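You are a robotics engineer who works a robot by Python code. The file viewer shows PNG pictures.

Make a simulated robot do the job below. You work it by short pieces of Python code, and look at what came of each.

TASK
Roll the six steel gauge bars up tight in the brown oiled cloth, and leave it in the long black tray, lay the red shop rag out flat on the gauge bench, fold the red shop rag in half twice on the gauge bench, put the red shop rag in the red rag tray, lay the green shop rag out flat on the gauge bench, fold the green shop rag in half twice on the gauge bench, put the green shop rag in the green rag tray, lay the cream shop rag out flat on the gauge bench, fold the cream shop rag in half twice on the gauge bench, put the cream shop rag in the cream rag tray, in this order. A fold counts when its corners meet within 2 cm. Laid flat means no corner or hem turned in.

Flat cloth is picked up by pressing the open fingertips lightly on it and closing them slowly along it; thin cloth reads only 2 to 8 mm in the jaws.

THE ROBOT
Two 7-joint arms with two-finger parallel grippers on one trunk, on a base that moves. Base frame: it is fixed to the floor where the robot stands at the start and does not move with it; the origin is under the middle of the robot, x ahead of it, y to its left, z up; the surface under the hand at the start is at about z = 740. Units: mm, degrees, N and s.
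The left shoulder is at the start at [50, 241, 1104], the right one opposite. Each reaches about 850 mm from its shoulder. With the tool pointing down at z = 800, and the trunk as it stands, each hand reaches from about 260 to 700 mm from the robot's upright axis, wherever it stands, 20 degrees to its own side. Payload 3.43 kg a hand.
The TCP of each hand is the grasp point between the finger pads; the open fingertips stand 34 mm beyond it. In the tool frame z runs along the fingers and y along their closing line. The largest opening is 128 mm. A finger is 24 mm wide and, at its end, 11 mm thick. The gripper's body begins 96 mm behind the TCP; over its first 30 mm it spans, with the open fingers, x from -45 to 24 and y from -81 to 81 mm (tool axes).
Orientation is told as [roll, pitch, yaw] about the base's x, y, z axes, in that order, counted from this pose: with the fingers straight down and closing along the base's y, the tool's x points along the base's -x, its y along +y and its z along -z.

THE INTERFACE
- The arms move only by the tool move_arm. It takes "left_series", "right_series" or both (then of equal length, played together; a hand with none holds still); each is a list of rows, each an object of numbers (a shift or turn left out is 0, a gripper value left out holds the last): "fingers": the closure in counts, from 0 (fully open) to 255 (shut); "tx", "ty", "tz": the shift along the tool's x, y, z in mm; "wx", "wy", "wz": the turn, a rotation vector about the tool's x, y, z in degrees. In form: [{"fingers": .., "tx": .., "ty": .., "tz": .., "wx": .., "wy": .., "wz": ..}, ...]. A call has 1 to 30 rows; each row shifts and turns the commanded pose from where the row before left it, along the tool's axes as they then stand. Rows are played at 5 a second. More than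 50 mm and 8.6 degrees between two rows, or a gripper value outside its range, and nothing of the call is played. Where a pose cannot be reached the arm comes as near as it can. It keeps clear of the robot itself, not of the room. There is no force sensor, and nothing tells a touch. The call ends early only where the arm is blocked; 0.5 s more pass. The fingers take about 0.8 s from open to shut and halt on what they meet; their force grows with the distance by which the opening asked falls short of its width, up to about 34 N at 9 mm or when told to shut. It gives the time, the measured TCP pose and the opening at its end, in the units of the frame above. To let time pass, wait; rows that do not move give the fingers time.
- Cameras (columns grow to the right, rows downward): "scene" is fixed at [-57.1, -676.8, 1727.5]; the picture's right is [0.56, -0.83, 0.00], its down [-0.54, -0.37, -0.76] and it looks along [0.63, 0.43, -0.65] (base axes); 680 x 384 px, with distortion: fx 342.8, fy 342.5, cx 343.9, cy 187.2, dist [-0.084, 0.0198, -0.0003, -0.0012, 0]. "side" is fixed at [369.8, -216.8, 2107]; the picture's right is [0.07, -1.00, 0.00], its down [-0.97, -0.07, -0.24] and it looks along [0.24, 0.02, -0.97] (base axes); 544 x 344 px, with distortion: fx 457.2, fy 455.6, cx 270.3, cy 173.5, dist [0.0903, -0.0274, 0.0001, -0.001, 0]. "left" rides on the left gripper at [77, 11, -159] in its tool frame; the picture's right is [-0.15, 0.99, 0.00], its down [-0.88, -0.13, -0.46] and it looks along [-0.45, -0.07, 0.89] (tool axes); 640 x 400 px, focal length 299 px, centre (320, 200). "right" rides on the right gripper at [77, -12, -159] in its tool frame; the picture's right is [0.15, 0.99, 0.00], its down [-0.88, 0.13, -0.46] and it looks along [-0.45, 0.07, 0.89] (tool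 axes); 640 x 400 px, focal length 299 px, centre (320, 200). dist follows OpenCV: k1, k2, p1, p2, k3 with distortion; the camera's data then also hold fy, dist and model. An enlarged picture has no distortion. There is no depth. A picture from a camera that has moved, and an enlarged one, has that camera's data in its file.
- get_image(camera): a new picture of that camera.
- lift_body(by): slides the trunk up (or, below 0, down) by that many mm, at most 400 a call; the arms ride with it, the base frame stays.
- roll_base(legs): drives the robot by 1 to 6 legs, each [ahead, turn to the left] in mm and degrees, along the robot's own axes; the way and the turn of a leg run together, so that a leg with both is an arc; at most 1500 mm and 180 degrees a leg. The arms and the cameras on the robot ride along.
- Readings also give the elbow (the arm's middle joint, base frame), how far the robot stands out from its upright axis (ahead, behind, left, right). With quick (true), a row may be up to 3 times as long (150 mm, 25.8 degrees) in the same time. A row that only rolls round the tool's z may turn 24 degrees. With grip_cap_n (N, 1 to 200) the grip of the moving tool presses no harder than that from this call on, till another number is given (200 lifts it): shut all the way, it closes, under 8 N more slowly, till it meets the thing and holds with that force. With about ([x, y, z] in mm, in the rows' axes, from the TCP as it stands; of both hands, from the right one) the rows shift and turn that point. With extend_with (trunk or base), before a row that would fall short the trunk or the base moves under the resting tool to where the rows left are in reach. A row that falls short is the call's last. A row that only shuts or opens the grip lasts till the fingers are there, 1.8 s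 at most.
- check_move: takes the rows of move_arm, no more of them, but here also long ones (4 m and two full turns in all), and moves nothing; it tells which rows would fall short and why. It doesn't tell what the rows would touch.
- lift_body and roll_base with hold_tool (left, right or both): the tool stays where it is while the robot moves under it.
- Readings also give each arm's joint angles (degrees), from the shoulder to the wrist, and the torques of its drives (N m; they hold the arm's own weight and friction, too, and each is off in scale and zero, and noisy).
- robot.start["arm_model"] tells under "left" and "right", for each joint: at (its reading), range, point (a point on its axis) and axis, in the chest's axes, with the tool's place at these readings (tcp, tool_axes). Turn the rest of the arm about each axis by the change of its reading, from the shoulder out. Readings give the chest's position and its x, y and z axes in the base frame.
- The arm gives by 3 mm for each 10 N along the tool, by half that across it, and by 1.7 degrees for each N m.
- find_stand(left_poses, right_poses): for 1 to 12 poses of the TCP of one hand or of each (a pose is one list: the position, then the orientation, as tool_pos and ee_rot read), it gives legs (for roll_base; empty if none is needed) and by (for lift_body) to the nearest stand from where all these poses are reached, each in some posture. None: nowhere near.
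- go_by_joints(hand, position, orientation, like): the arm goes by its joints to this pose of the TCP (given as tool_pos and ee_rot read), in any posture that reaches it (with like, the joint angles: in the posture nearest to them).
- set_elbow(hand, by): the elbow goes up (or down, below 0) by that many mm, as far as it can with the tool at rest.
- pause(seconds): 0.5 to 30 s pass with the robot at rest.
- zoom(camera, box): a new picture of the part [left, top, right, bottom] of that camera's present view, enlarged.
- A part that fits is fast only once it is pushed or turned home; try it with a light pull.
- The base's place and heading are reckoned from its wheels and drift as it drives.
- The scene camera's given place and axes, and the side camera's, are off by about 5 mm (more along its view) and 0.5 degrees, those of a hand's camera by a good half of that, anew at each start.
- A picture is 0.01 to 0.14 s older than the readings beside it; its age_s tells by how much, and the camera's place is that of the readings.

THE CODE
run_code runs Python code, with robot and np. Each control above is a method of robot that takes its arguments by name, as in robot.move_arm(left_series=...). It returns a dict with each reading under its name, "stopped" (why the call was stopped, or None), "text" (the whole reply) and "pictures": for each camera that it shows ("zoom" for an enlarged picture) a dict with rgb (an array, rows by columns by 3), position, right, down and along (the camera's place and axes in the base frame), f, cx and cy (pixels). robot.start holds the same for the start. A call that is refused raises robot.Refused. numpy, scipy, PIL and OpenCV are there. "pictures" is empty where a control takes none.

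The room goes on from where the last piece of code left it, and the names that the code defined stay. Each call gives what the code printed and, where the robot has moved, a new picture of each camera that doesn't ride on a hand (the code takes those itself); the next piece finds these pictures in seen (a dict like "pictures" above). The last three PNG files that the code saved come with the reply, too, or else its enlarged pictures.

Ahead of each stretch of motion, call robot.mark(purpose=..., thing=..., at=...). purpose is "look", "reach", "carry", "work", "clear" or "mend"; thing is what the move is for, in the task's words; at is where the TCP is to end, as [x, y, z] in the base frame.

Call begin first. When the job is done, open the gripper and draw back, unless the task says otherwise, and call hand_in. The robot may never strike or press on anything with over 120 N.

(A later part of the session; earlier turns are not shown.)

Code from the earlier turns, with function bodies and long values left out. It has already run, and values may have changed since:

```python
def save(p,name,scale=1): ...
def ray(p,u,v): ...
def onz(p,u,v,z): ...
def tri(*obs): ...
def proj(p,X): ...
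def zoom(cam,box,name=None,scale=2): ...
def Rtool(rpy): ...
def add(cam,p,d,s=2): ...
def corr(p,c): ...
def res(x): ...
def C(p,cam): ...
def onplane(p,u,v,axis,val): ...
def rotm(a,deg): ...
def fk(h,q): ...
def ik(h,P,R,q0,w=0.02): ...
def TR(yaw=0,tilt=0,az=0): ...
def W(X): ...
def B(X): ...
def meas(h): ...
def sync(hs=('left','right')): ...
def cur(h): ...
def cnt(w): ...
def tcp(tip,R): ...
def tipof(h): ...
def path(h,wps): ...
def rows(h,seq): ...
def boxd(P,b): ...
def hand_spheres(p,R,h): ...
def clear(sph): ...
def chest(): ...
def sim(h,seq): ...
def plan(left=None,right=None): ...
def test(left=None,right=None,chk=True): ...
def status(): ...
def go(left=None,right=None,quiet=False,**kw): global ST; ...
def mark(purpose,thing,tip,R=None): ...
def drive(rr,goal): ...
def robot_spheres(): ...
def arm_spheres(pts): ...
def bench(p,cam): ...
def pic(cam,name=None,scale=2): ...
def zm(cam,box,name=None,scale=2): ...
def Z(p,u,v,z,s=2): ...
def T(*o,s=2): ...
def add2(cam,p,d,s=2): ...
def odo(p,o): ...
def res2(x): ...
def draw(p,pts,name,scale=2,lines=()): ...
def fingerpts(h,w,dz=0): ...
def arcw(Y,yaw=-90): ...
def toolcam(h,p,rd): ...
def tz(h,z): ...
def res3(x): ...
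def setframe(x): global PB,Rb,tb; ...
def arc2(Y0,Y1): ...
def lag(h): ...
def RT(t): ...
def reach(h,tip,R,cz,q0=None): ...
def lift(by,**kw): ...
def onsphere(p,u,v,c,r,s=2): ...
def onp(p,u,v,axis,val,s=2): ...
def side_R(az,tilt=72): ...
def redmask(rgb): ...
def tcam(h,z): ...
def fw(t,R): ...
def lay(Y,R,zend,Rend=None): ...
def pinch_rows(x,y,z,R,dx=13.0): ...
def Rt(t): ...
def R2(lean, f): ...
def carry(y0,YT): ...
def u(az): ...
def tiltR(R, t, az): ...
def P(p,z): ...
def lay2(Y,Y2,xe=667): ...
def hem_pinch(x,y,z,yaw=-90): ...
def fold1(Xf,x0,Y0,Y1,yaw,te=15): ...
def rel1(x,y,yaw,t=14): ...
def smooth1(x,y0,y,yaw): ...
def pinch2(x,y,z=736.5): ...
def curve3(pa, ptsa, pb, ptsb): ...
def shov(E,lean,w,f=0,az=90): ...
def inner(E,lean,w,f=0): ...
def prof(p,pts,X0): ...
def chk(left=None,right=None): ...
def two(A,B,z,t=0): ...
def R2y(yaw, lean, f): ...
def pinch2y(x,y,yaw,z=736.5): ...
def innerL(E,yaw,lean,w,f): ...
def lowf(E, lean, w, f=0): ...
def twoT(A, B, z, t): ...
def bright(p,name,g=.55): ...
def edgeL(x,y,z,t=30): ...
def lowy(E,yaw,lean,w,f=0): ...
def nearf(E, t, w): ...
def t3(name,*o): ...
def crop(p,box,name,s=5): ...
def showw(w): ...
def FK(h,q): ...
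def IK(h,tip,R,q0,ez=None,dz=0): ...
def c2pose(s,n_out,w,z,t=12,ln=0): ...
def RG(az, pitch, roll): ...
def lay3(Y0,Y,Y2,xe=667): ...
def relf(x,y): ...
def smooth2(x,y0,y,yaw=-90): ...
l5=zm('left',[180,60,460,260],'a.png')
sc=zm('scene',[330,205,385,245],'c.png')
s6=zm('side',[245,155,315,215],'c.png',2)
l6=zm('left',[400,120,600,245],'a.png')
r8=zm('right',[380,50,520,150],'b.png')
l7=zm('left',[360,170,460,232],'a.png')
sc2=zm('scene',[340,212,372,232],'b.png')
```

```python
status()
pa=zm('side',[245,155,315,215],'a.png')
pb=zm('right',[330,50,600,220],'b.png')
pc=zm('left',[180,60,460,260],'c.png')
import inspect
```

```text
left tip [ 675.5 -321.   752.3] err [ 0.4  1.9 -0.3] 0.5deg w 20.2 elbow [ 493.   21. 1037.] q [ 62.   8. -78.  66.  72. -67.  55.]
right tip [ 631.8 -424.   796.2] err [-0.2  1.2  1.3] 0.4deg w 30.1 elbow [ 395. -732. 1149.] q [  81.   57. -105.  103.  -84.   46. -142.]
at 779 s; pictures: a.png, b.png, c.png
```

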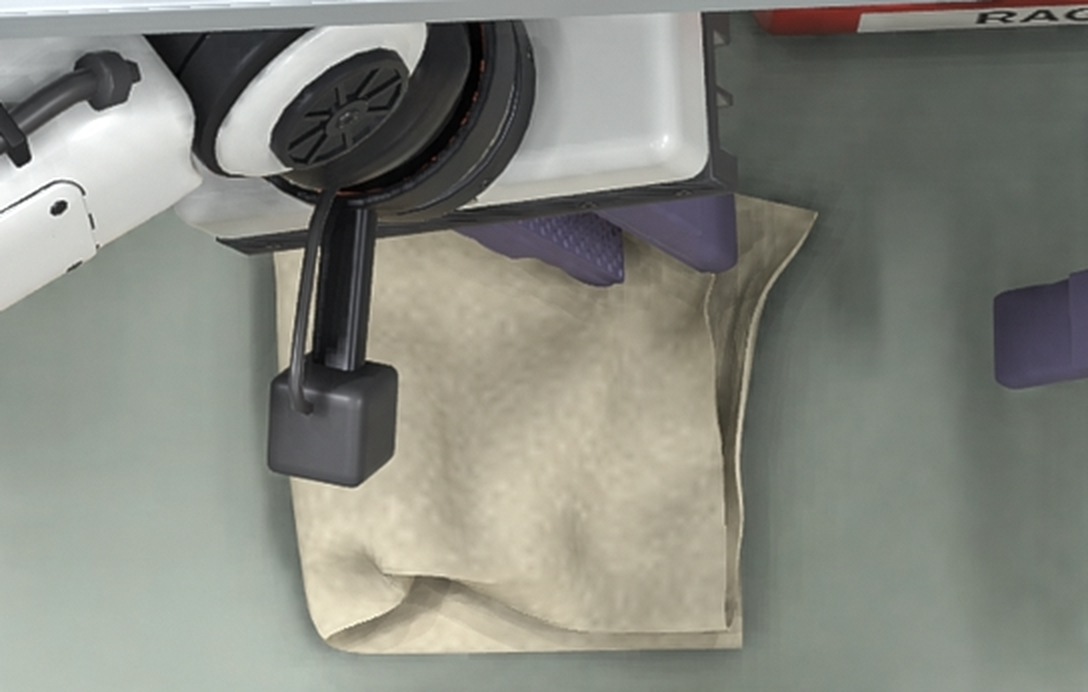

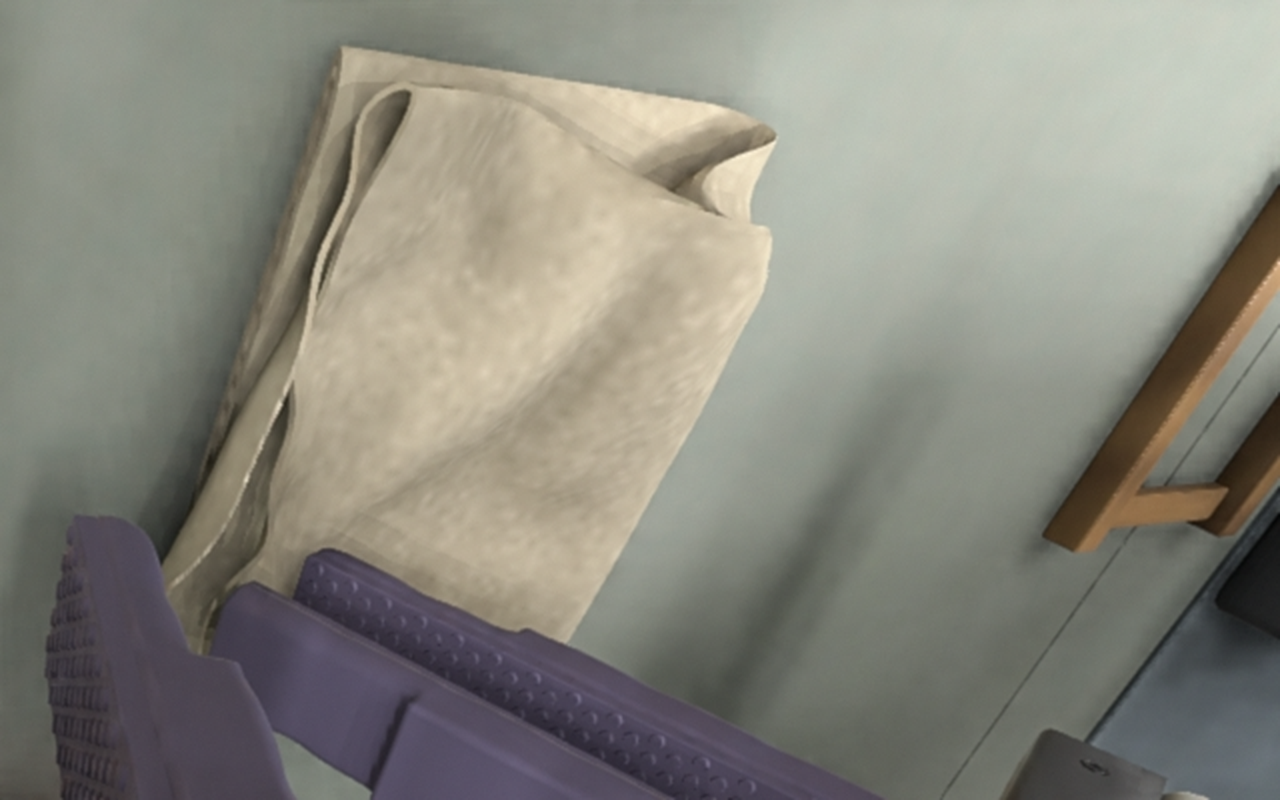

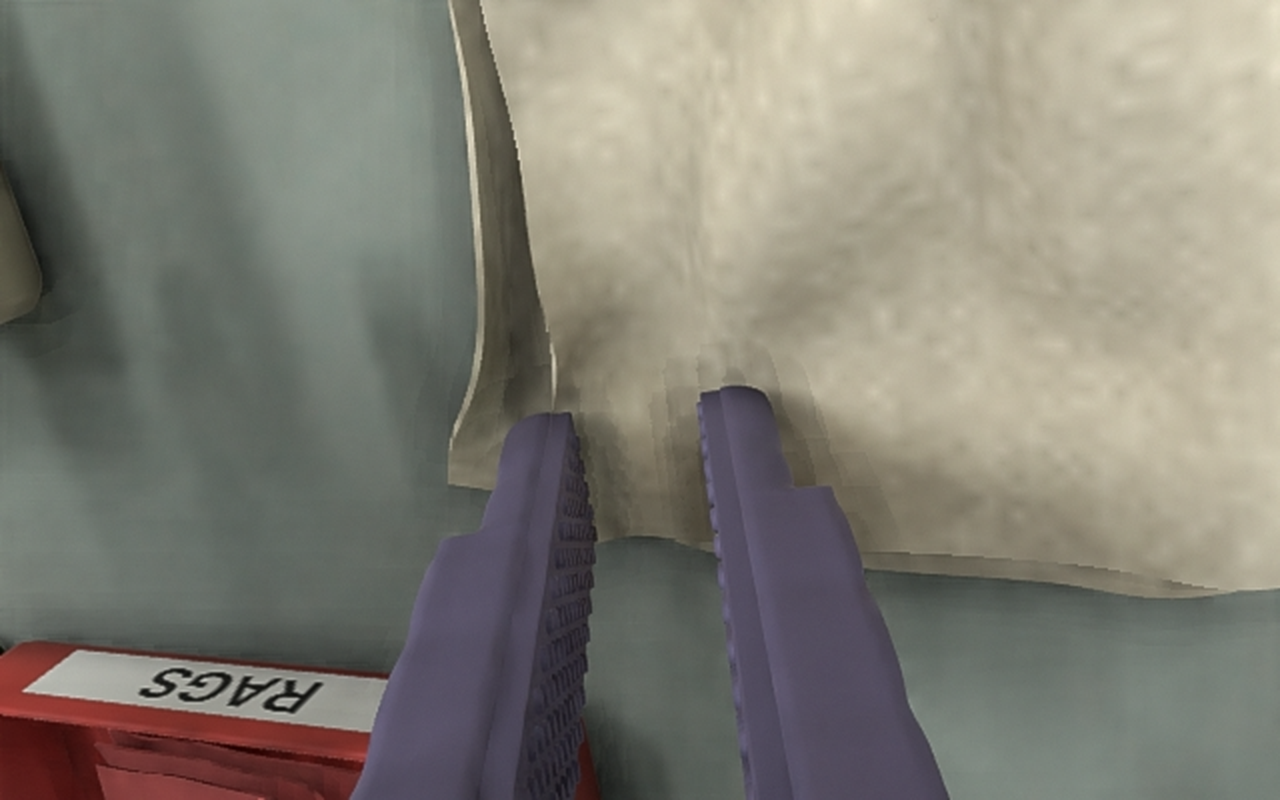

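```python
L=[(*innerL((675,-314,760),0,22,20,1),2),(*innerL((700,-288,764),0,26,16,1),3,16),(*innerL((710,-277,753),0,28,14,1),3,14)]
Rr=[(None,None,2),(*lowf((660,-365,785),-30,12,3),3,12),(*lowf((678,-316,762),-33,10,3),3,10)]
test(L,Rr)
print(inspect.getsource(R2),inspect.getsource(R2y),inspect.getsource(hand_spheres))
```

```text
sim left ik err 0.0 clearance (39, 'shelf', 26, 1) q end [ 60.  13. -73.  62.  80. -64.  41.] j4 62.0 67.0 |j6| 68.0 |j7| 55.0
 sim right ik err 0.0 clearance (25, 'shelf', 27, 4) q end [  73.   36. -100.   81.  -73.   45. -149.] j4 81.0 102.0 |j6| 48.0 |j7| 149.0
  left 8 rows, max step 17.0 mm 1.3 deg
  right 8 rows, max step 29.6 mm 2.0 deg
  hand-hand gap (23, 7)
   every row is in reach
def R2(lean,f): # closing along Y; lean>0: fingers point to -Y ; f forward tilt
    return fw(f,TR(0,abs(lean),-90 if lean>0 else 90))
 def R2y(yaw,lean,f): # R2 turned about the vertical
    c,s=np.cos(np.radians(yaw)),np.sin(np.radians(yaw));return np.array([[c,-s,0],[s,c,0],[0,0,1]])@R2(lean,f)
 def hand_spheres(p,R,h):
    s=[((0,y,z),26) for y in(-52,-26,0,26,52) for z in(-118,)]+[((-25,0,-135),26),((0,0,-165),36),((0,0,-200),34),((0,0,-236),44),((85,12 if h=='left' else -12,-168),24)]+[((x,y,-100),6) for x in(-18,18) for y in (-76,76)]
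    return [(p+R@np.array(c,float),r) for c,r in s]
at 779 s; pictures: scene, side
```

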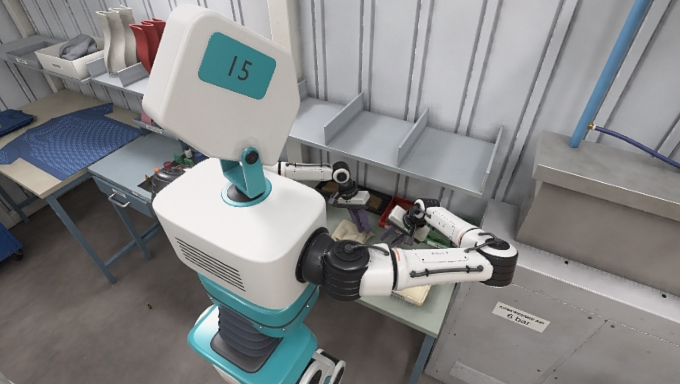

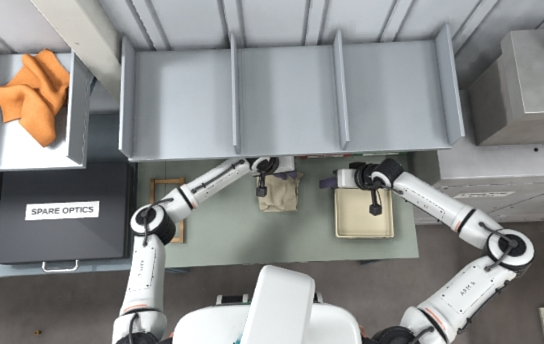

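```python
mark('mend','cream shop rag',*innerL((710,-277,753),0,28,14,1))
go(L,Rr)
pa=zm('left',[180,60,460,260],'a.png')
pb=zm('right',[200,110,440,270],'b.png')
```

```text
t 781.2
left tip [ 710.5 -279.4  755.4] err [ 0.4  3.6 -0.8] 0.6deg w 14.0 elbow [ 487.   48. 1033.] q [ 60.  13. -72.  62.  79. -64.  41.]
right tip [ 678.2 -312.1  765.5] err [ 0.5 -0.2  0.9] 0.4deg w 10.2 elbow [ 464. -649. 1104.] q [  73.   36. -100.   81.  -73.   46. -150.]
at 781 s; pictures: scene, side, a.png, b.png
```

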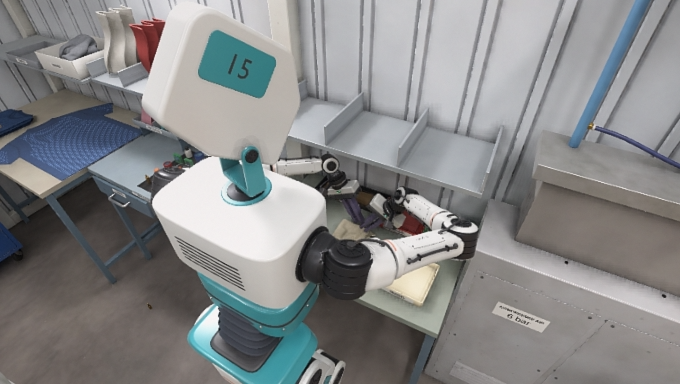

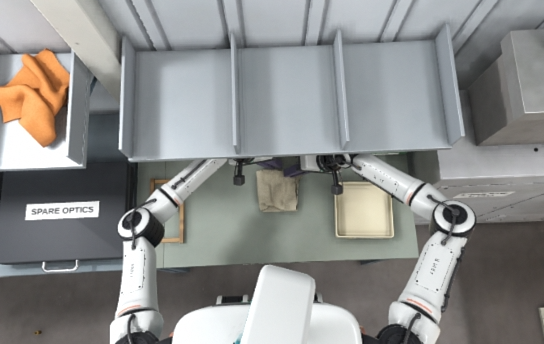

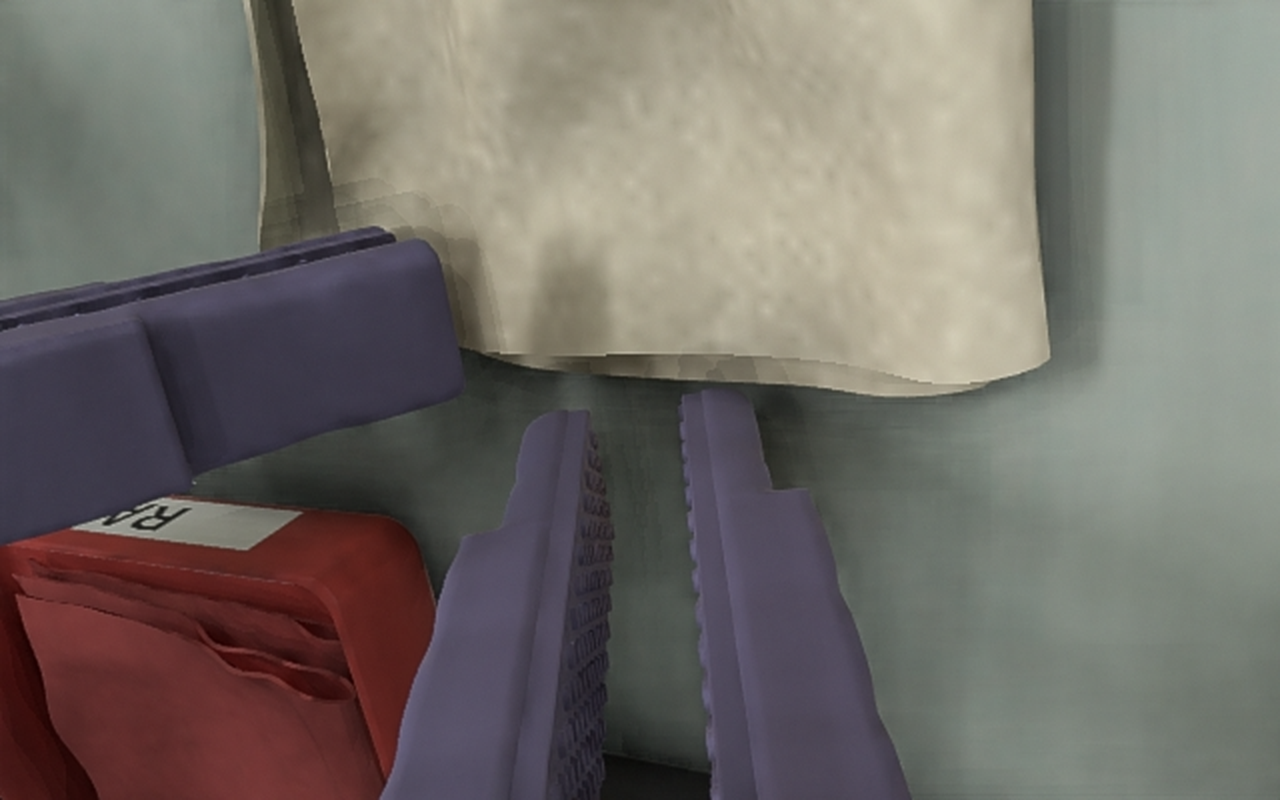

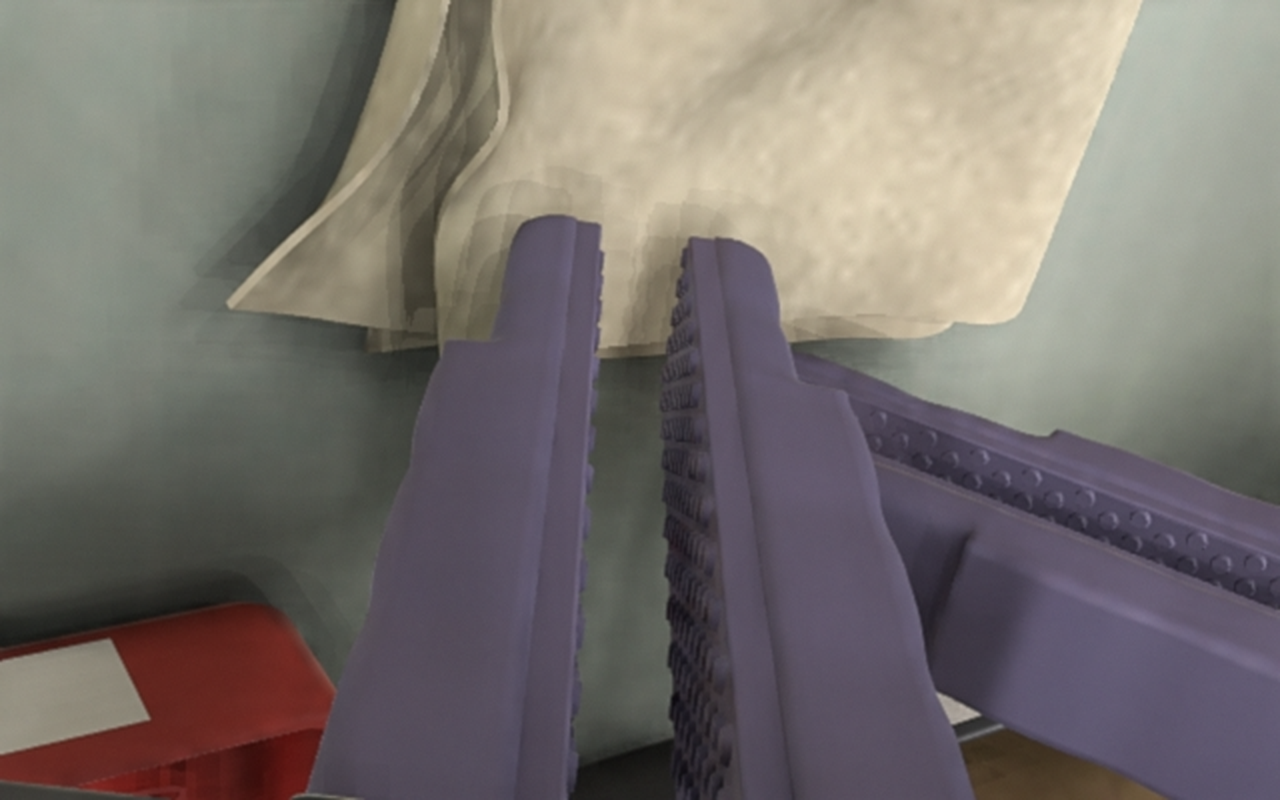

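```python
for n,u,v,z in (('L4 edge',730,355,746),('L3 edge',730,381,743.5),('L4',830,361,747),('L3',830,390,744),('L4',640,354,746),('L3',640,376,743.5),('finger',722,391,749)):
    print(n,Z(pa,u,v,z).round(1))
print(Z(pb,229,303,748).round(1),Z(pb,368,350,742).round(1),Z(pb,440,340,747).round(1),Z(pb,555,215,758).round(1))
```

```text
L4 edge [ 693.9 -265.8  746. ]
L3 edge [ 699.5 -267.7  743.5]
L4 [ 694.2 -247.9  747. ]
L3 [ 700.4 -249.6  744. ]
L4 [ 693.9 -282.9  746. ]
L3 [ 699.  -285.2  743.5]
finger [ 699.1 -266.6  749. ]
[ 680.4 -363.1  748. ] [ 692.7 -340.4  742. ] [ 689.6 -331.9  747. ] [ 666.6 -323.1  758. ]
at 781 s; pictures: none, as the robot has not moved
```

```python
L=[(*innerL((707,-279,749),0,28,14,4),2),(*innerL((707,-279,745),0,28,14,4),2)]
Rr=[(*lowf((678,-315,753),-33,10,2),2),(*lowf((678,-315,749),-33,10,2),2)]
test(L,Rr,chk=False)
go(L,Rr)
pa=zm('left',[180,60,460,260],'a.png')
pb=zm('right',[200,110,440,270],'b.png')
```

```text
sim left ik err 0.0 clearance (54, 'shelf', 25, 0) q end [ 58.  14. -73.  66.  76. -61.  43.] j4 64.0 66.0 |j6| 63.0 |j7| 43.0
 sim right ik err 0.0 clearance (42, 'shelf', 25, 0) q end [  71.   35.  -99.   78.  -72.   45. -151.] j4 78.0 80.0 |j6| 46.0 |j7| 151.0
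  left 4 rows, max step 3.3 mm 1.5 deg
  right 4 rows, max step 4.6 mm 0.5 deg
  hand-hand gap (21, 0)
t 782.3
left tip [ 707.2 -283.2  751.3] err [0.3 1.8 3.1] 0.5deg w 13.7 elbow [ 484.   59. 1029.] q [ 58.  14. -73.  66.  76. -62.  44.]
right tip [ 677.1 -310.3  754.6] err [-0.7  0.7  2.9] 0.3deg w 10.2 elbow [ 465. -643. 1098.] q [  72.   35.  -99.   78.  -72.   46. -151.]
at 782 s; pictures: scene, side, a.png, b.png
```

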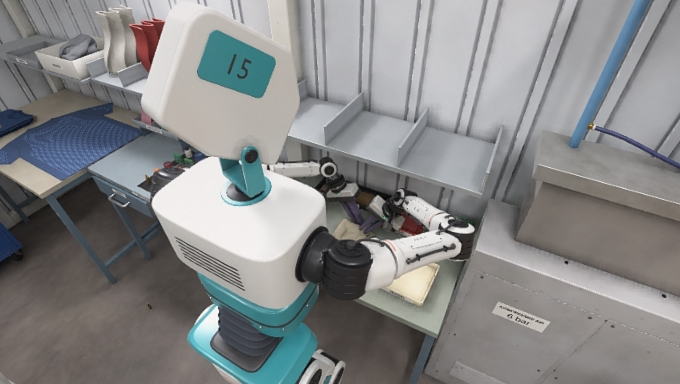

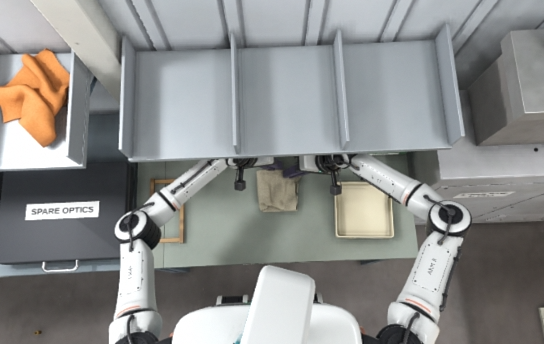

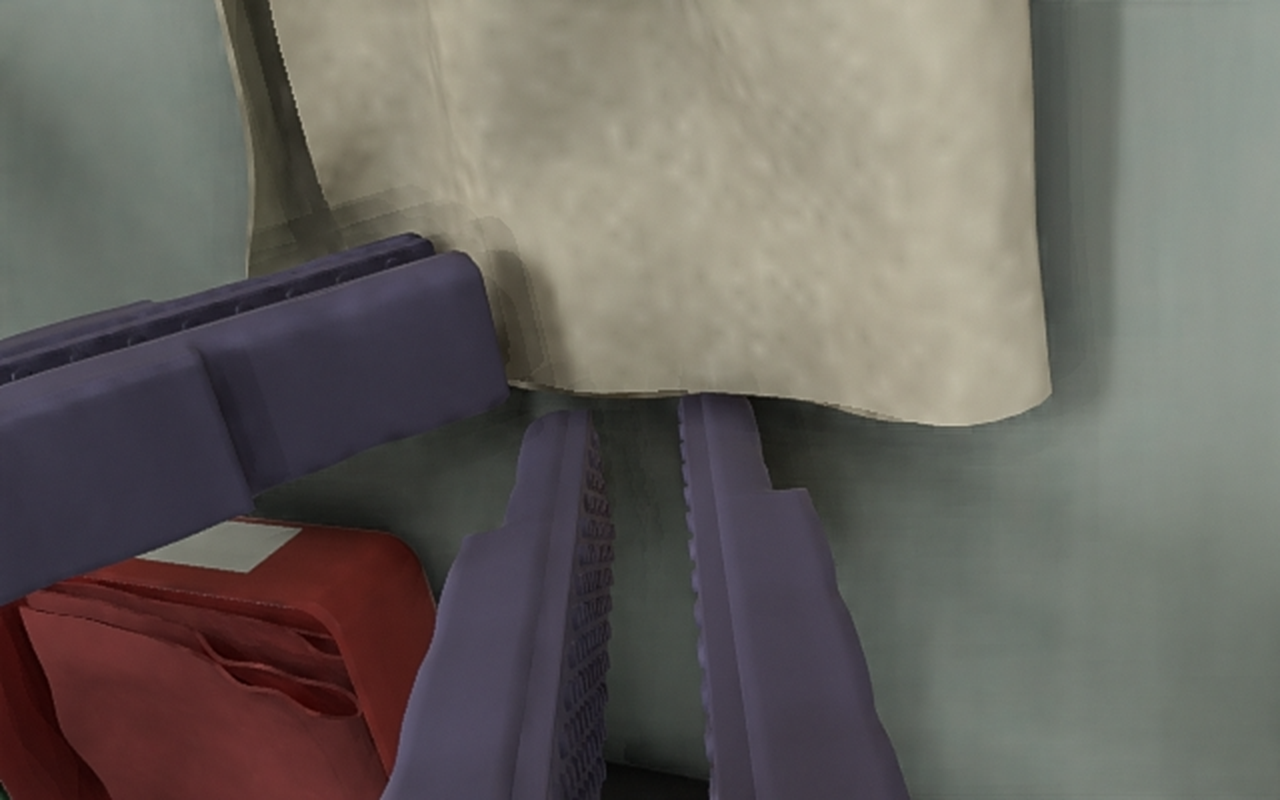

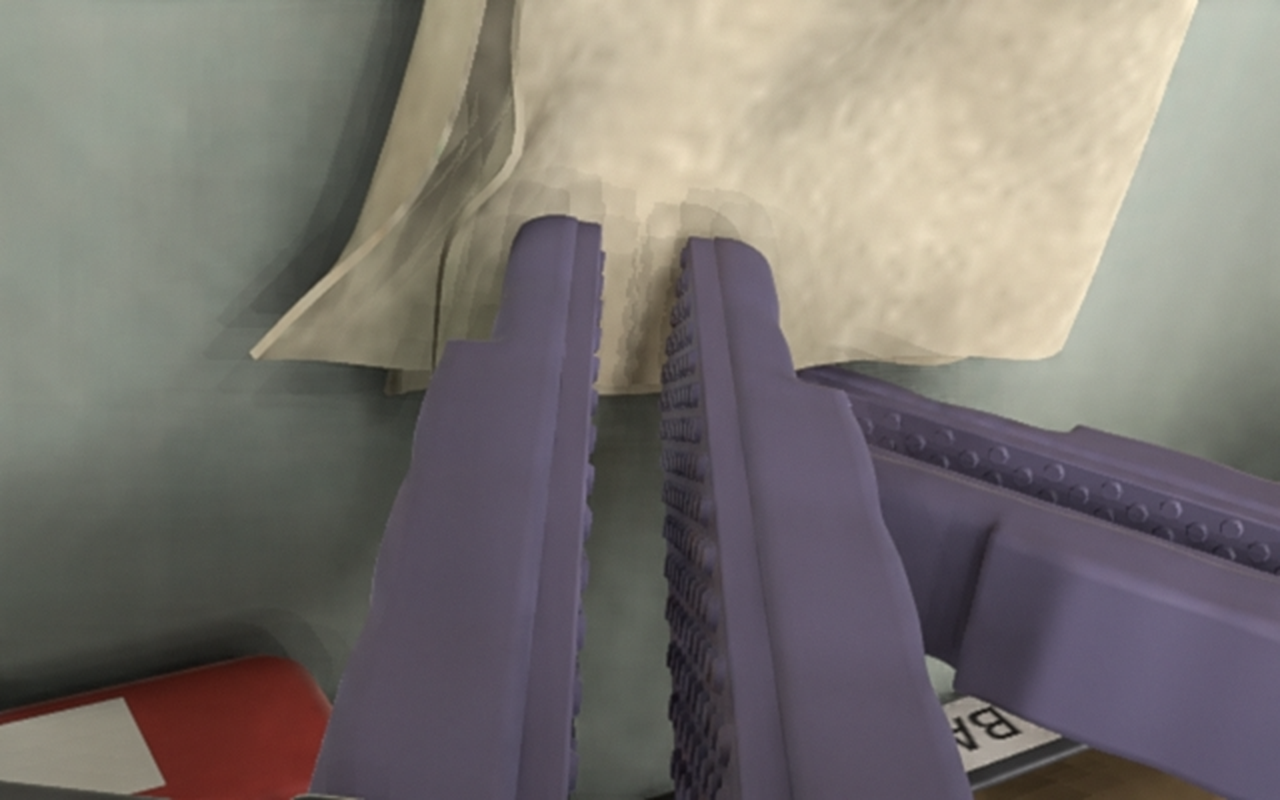

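```python
L=[(None,None,1),(*innerL((707,-268,745.3),0,28,14,4),4)]
Rr=[(*lowf((678,-315,750.3),-33,10,2),1),(None,None,4)]
go(L,Rr)
pa=zm('left',[180,60,460,260],'a.png')
pb=zm('right',[200,110,440,270],'b.png')
```

```text
t 783.6
left tip [ 707.2 -272.4  750.1] err [0.3 1.6 1.5] 0.3deg w 13.7 elbow [ 482.   66. 1026.] q [ 58.  16. -73.  68.  76. -62.  43.]
right tip [ 677.2 -310.4  755. ] err [-0.8  0.6  2. ] 0.3deg w 10.3 elbow [ 464. -643. 1099.] q [  72.   35.  -99.   79.  -72.   46. -150.]
at 784 s; pictures: scene, side, a.png, b.png
```

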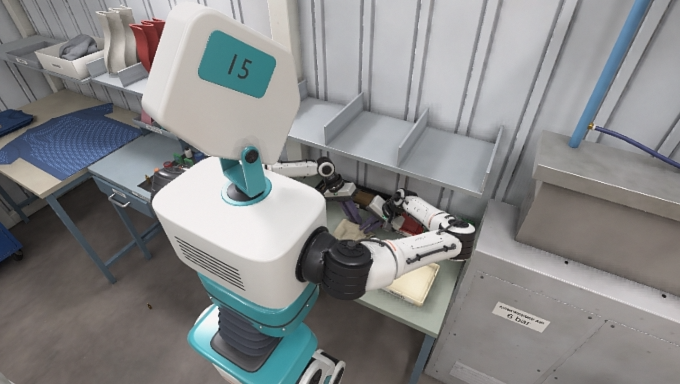

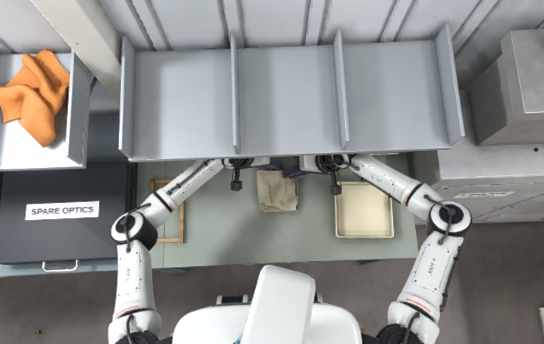

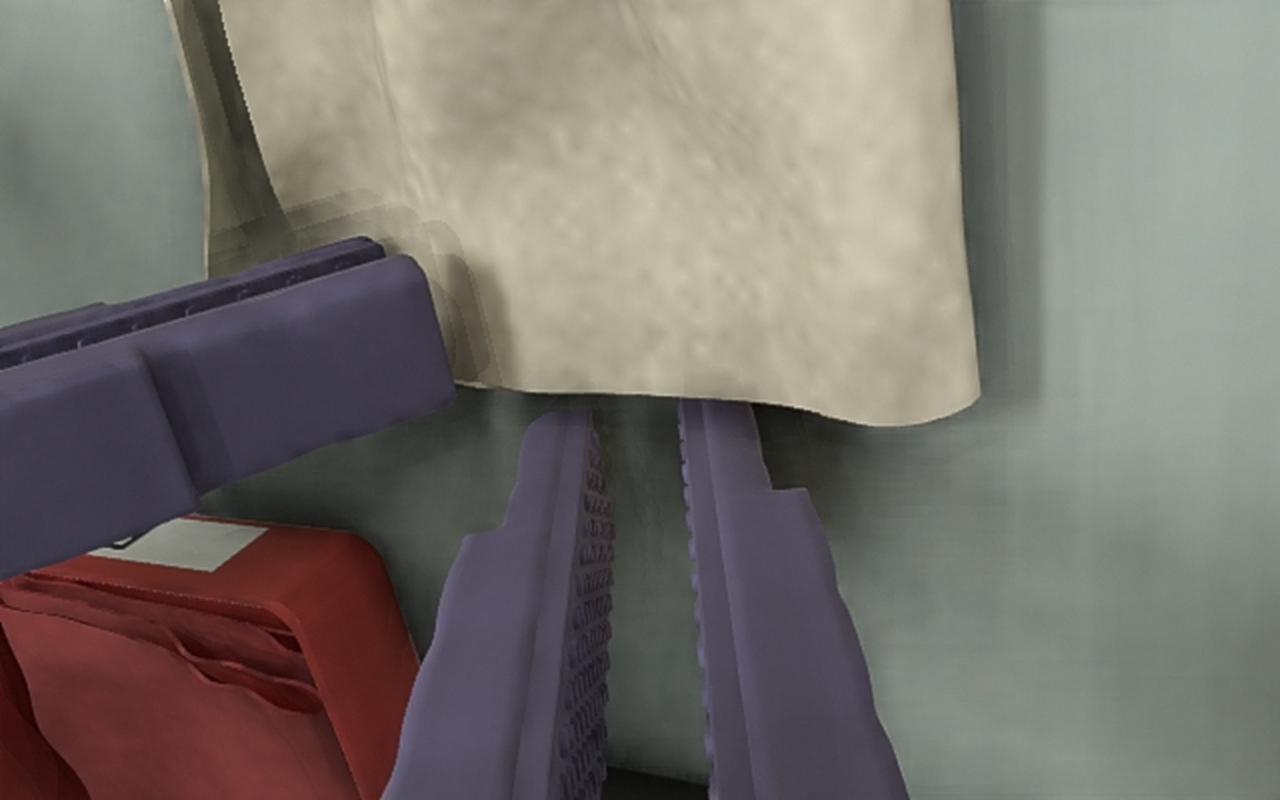

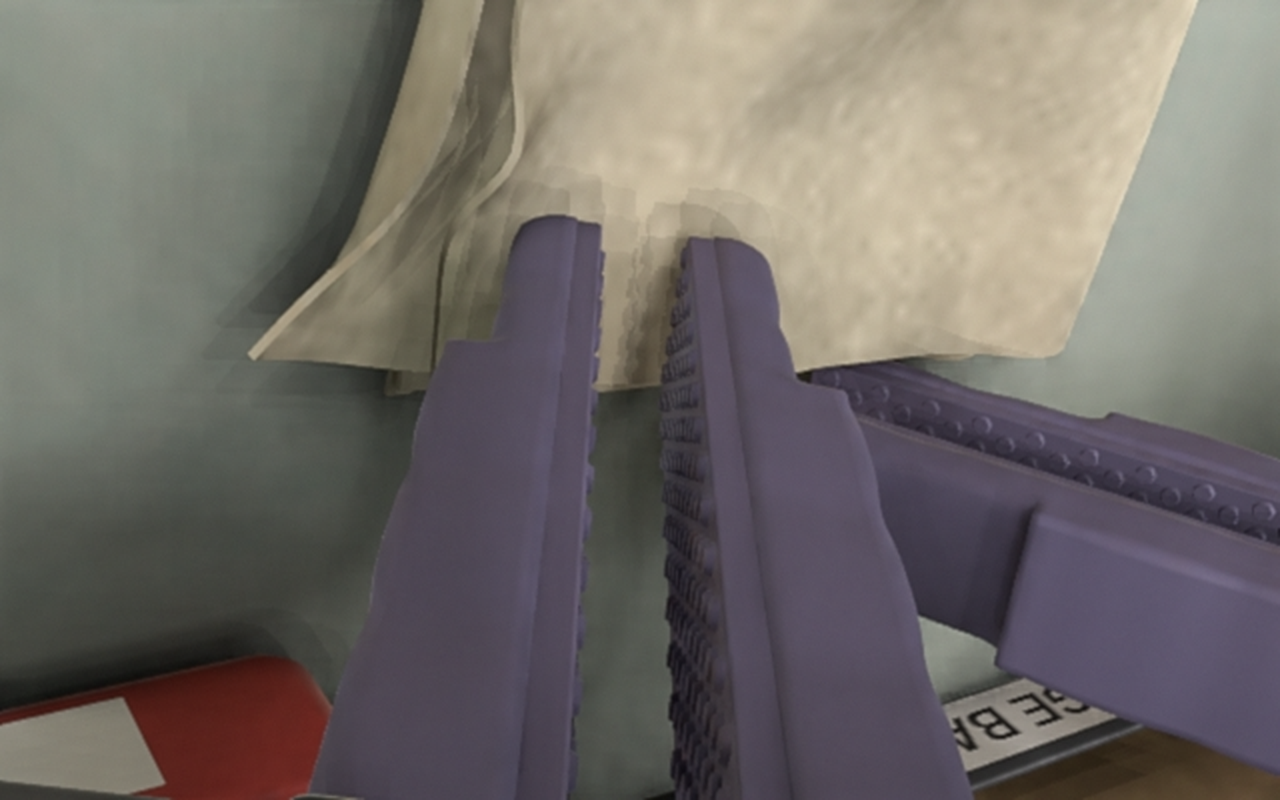

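```python
p0=pa
L=[(*innerL((708,-268,752),0,28,14,2),2),(*innerL((710,-272,754),0,28,14,0),1)]
go(L,None)
pa=zm('left',[250,110,440,230],'a.png')
pb=zm('right',[300,130,450,230],'b.png')
```

```text
t 784.6
left tip [ 710.5 -275.   756.6] err [ 0.6  3.  -0.6] 0.5deg w 13.9 elbow [ 491.   52. 1033.] q [ 60.  13. -72.  61.  80. -66.  40.]
right tip [ 677.2 -310.4  755. ] err [-0.8  0.6  2. ] 0.3deg w 10.3 elbow [ 464. -643. 1099.] q [  72.   35.  -99.   79.  -72.   46. -150.]
at 785 s; pictures: scene, side, a.png, b.png
```

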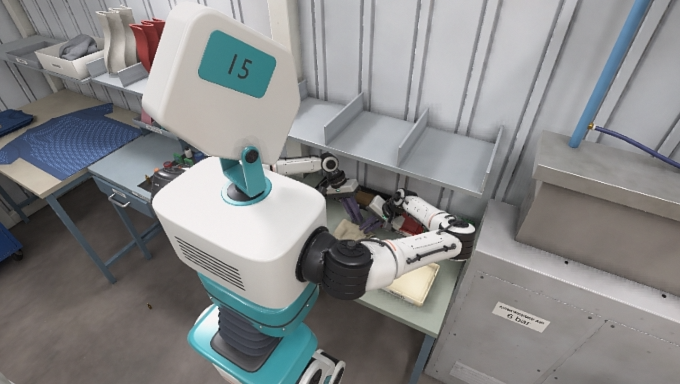

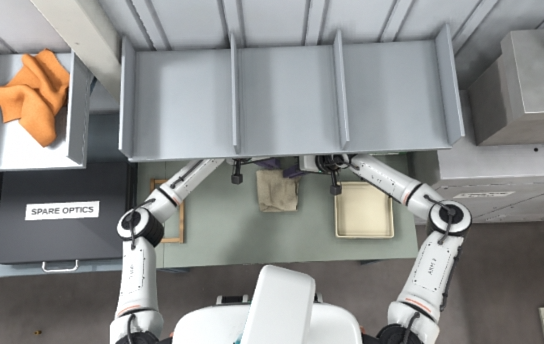

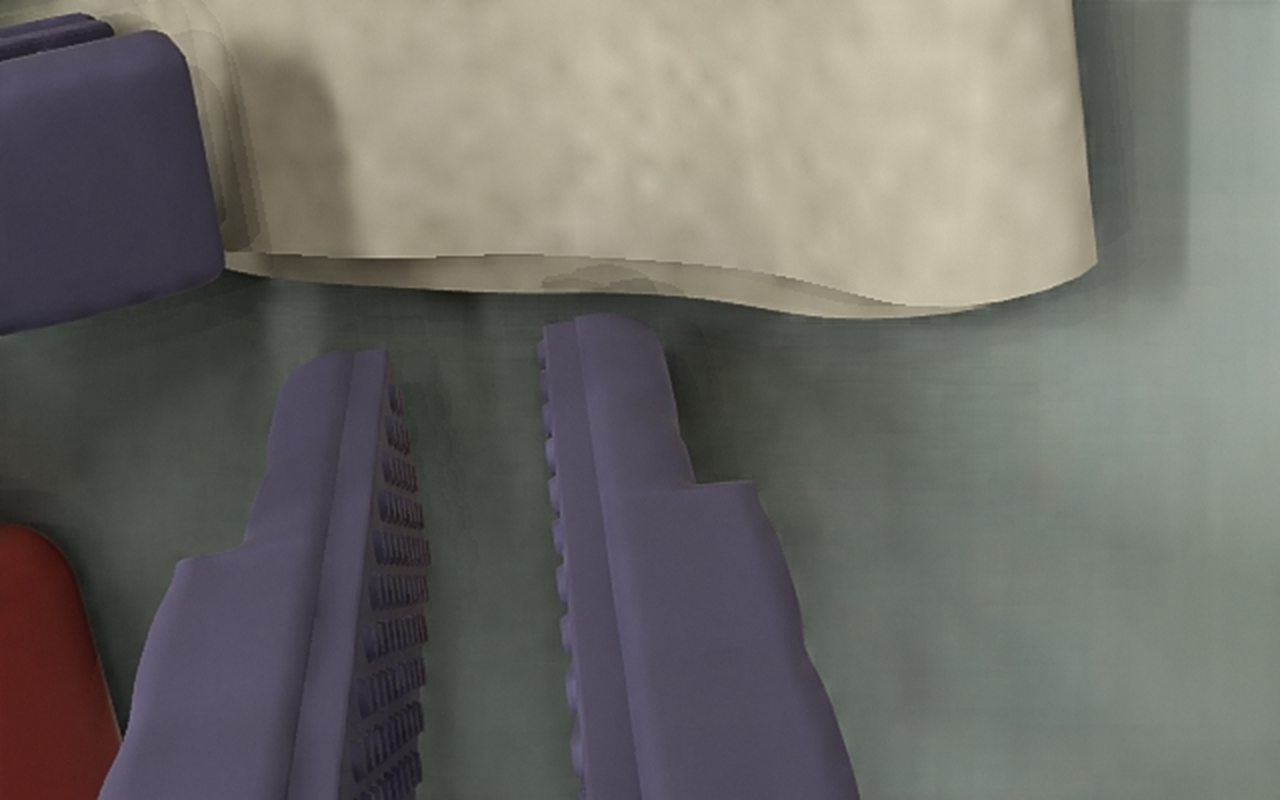

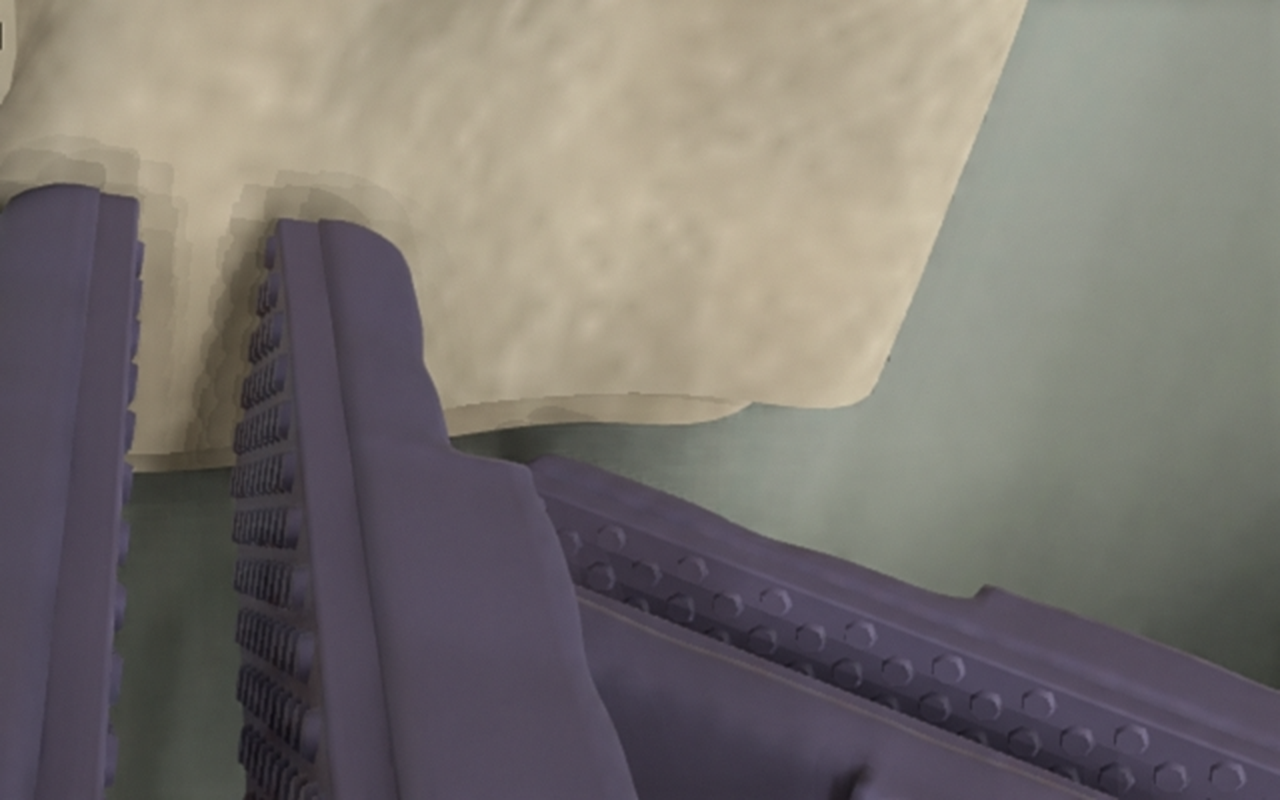

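```python
L=[(*innerL((706.5,-272,752),0,28,14,4),2),(*innerL((706.5,-272,745.3),0,28,14,4),3)]
go(L,None)
pa=zm('left',[180,60,460,260],'a.png')
```

```text
t 785.9
left tip [ 707.1 -275.6  749.2] err [0.7 2.3 0.7] 0.5deg w 13.8 elbow [ 485.   65. 1031.] q [ 59.  16. -75.  68.  77. -61.  44.]
right tip [ 677.1 -310.3  755.1] err [-0.9  0.6  2.1] 0.3deg w 10.3 elbow [ 469. -645. 1100.] q [  73.   35. -101.   79.  -71.   45. -150.]
at 786 s; pictures: scene, side, a.png
```

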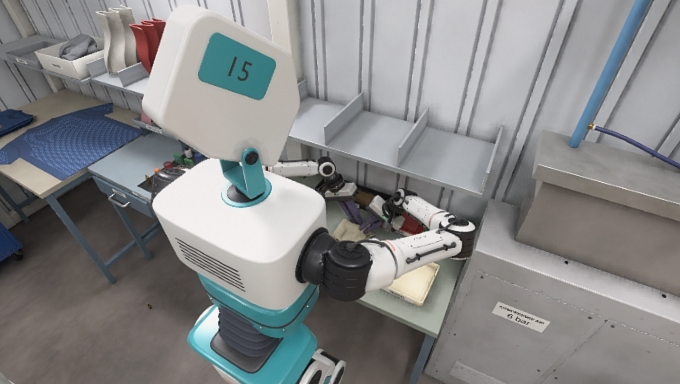

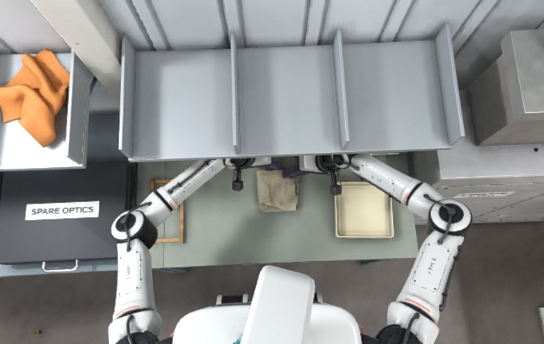

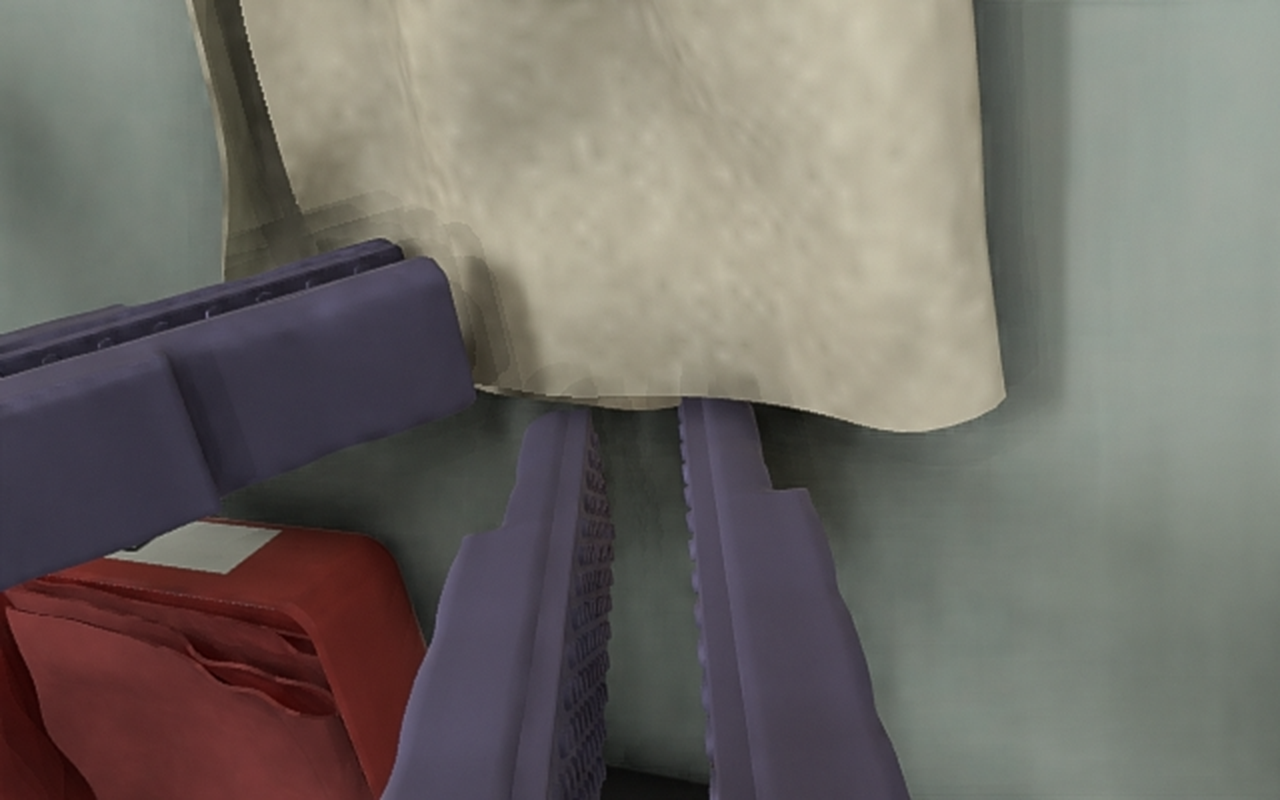

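```python
pb0=zm('right',[200,110,440,270],'c.png')
Rr=[(*lowf((677,-323,750.9),-33,10,2),4)]
go(None,Rr)
pa=zm('left',[180,60,460,260],'a.png')
pb=zm('right',[200,110,440,270],'b.png')
```

```text
t 786.9
left tip [ 706.9 -275.7  749.2] err [0.7 2.2 0.7] 0.6deg w 13.8 elbow [ 485.   65. 1031.] q [ 59.  16. -75.  68.  77. -61.  44.]
right tip [ 677.7 -318.3  754.7] err [0.8 0.6 1.1] 0.3deg w 10.3 elbow [ 464. -649. 1100.] q [  73.   36. -101.   79.  -70.   45. -151.]
at 787 s; pictures: scene, side, c.png, a.png, b.png
```

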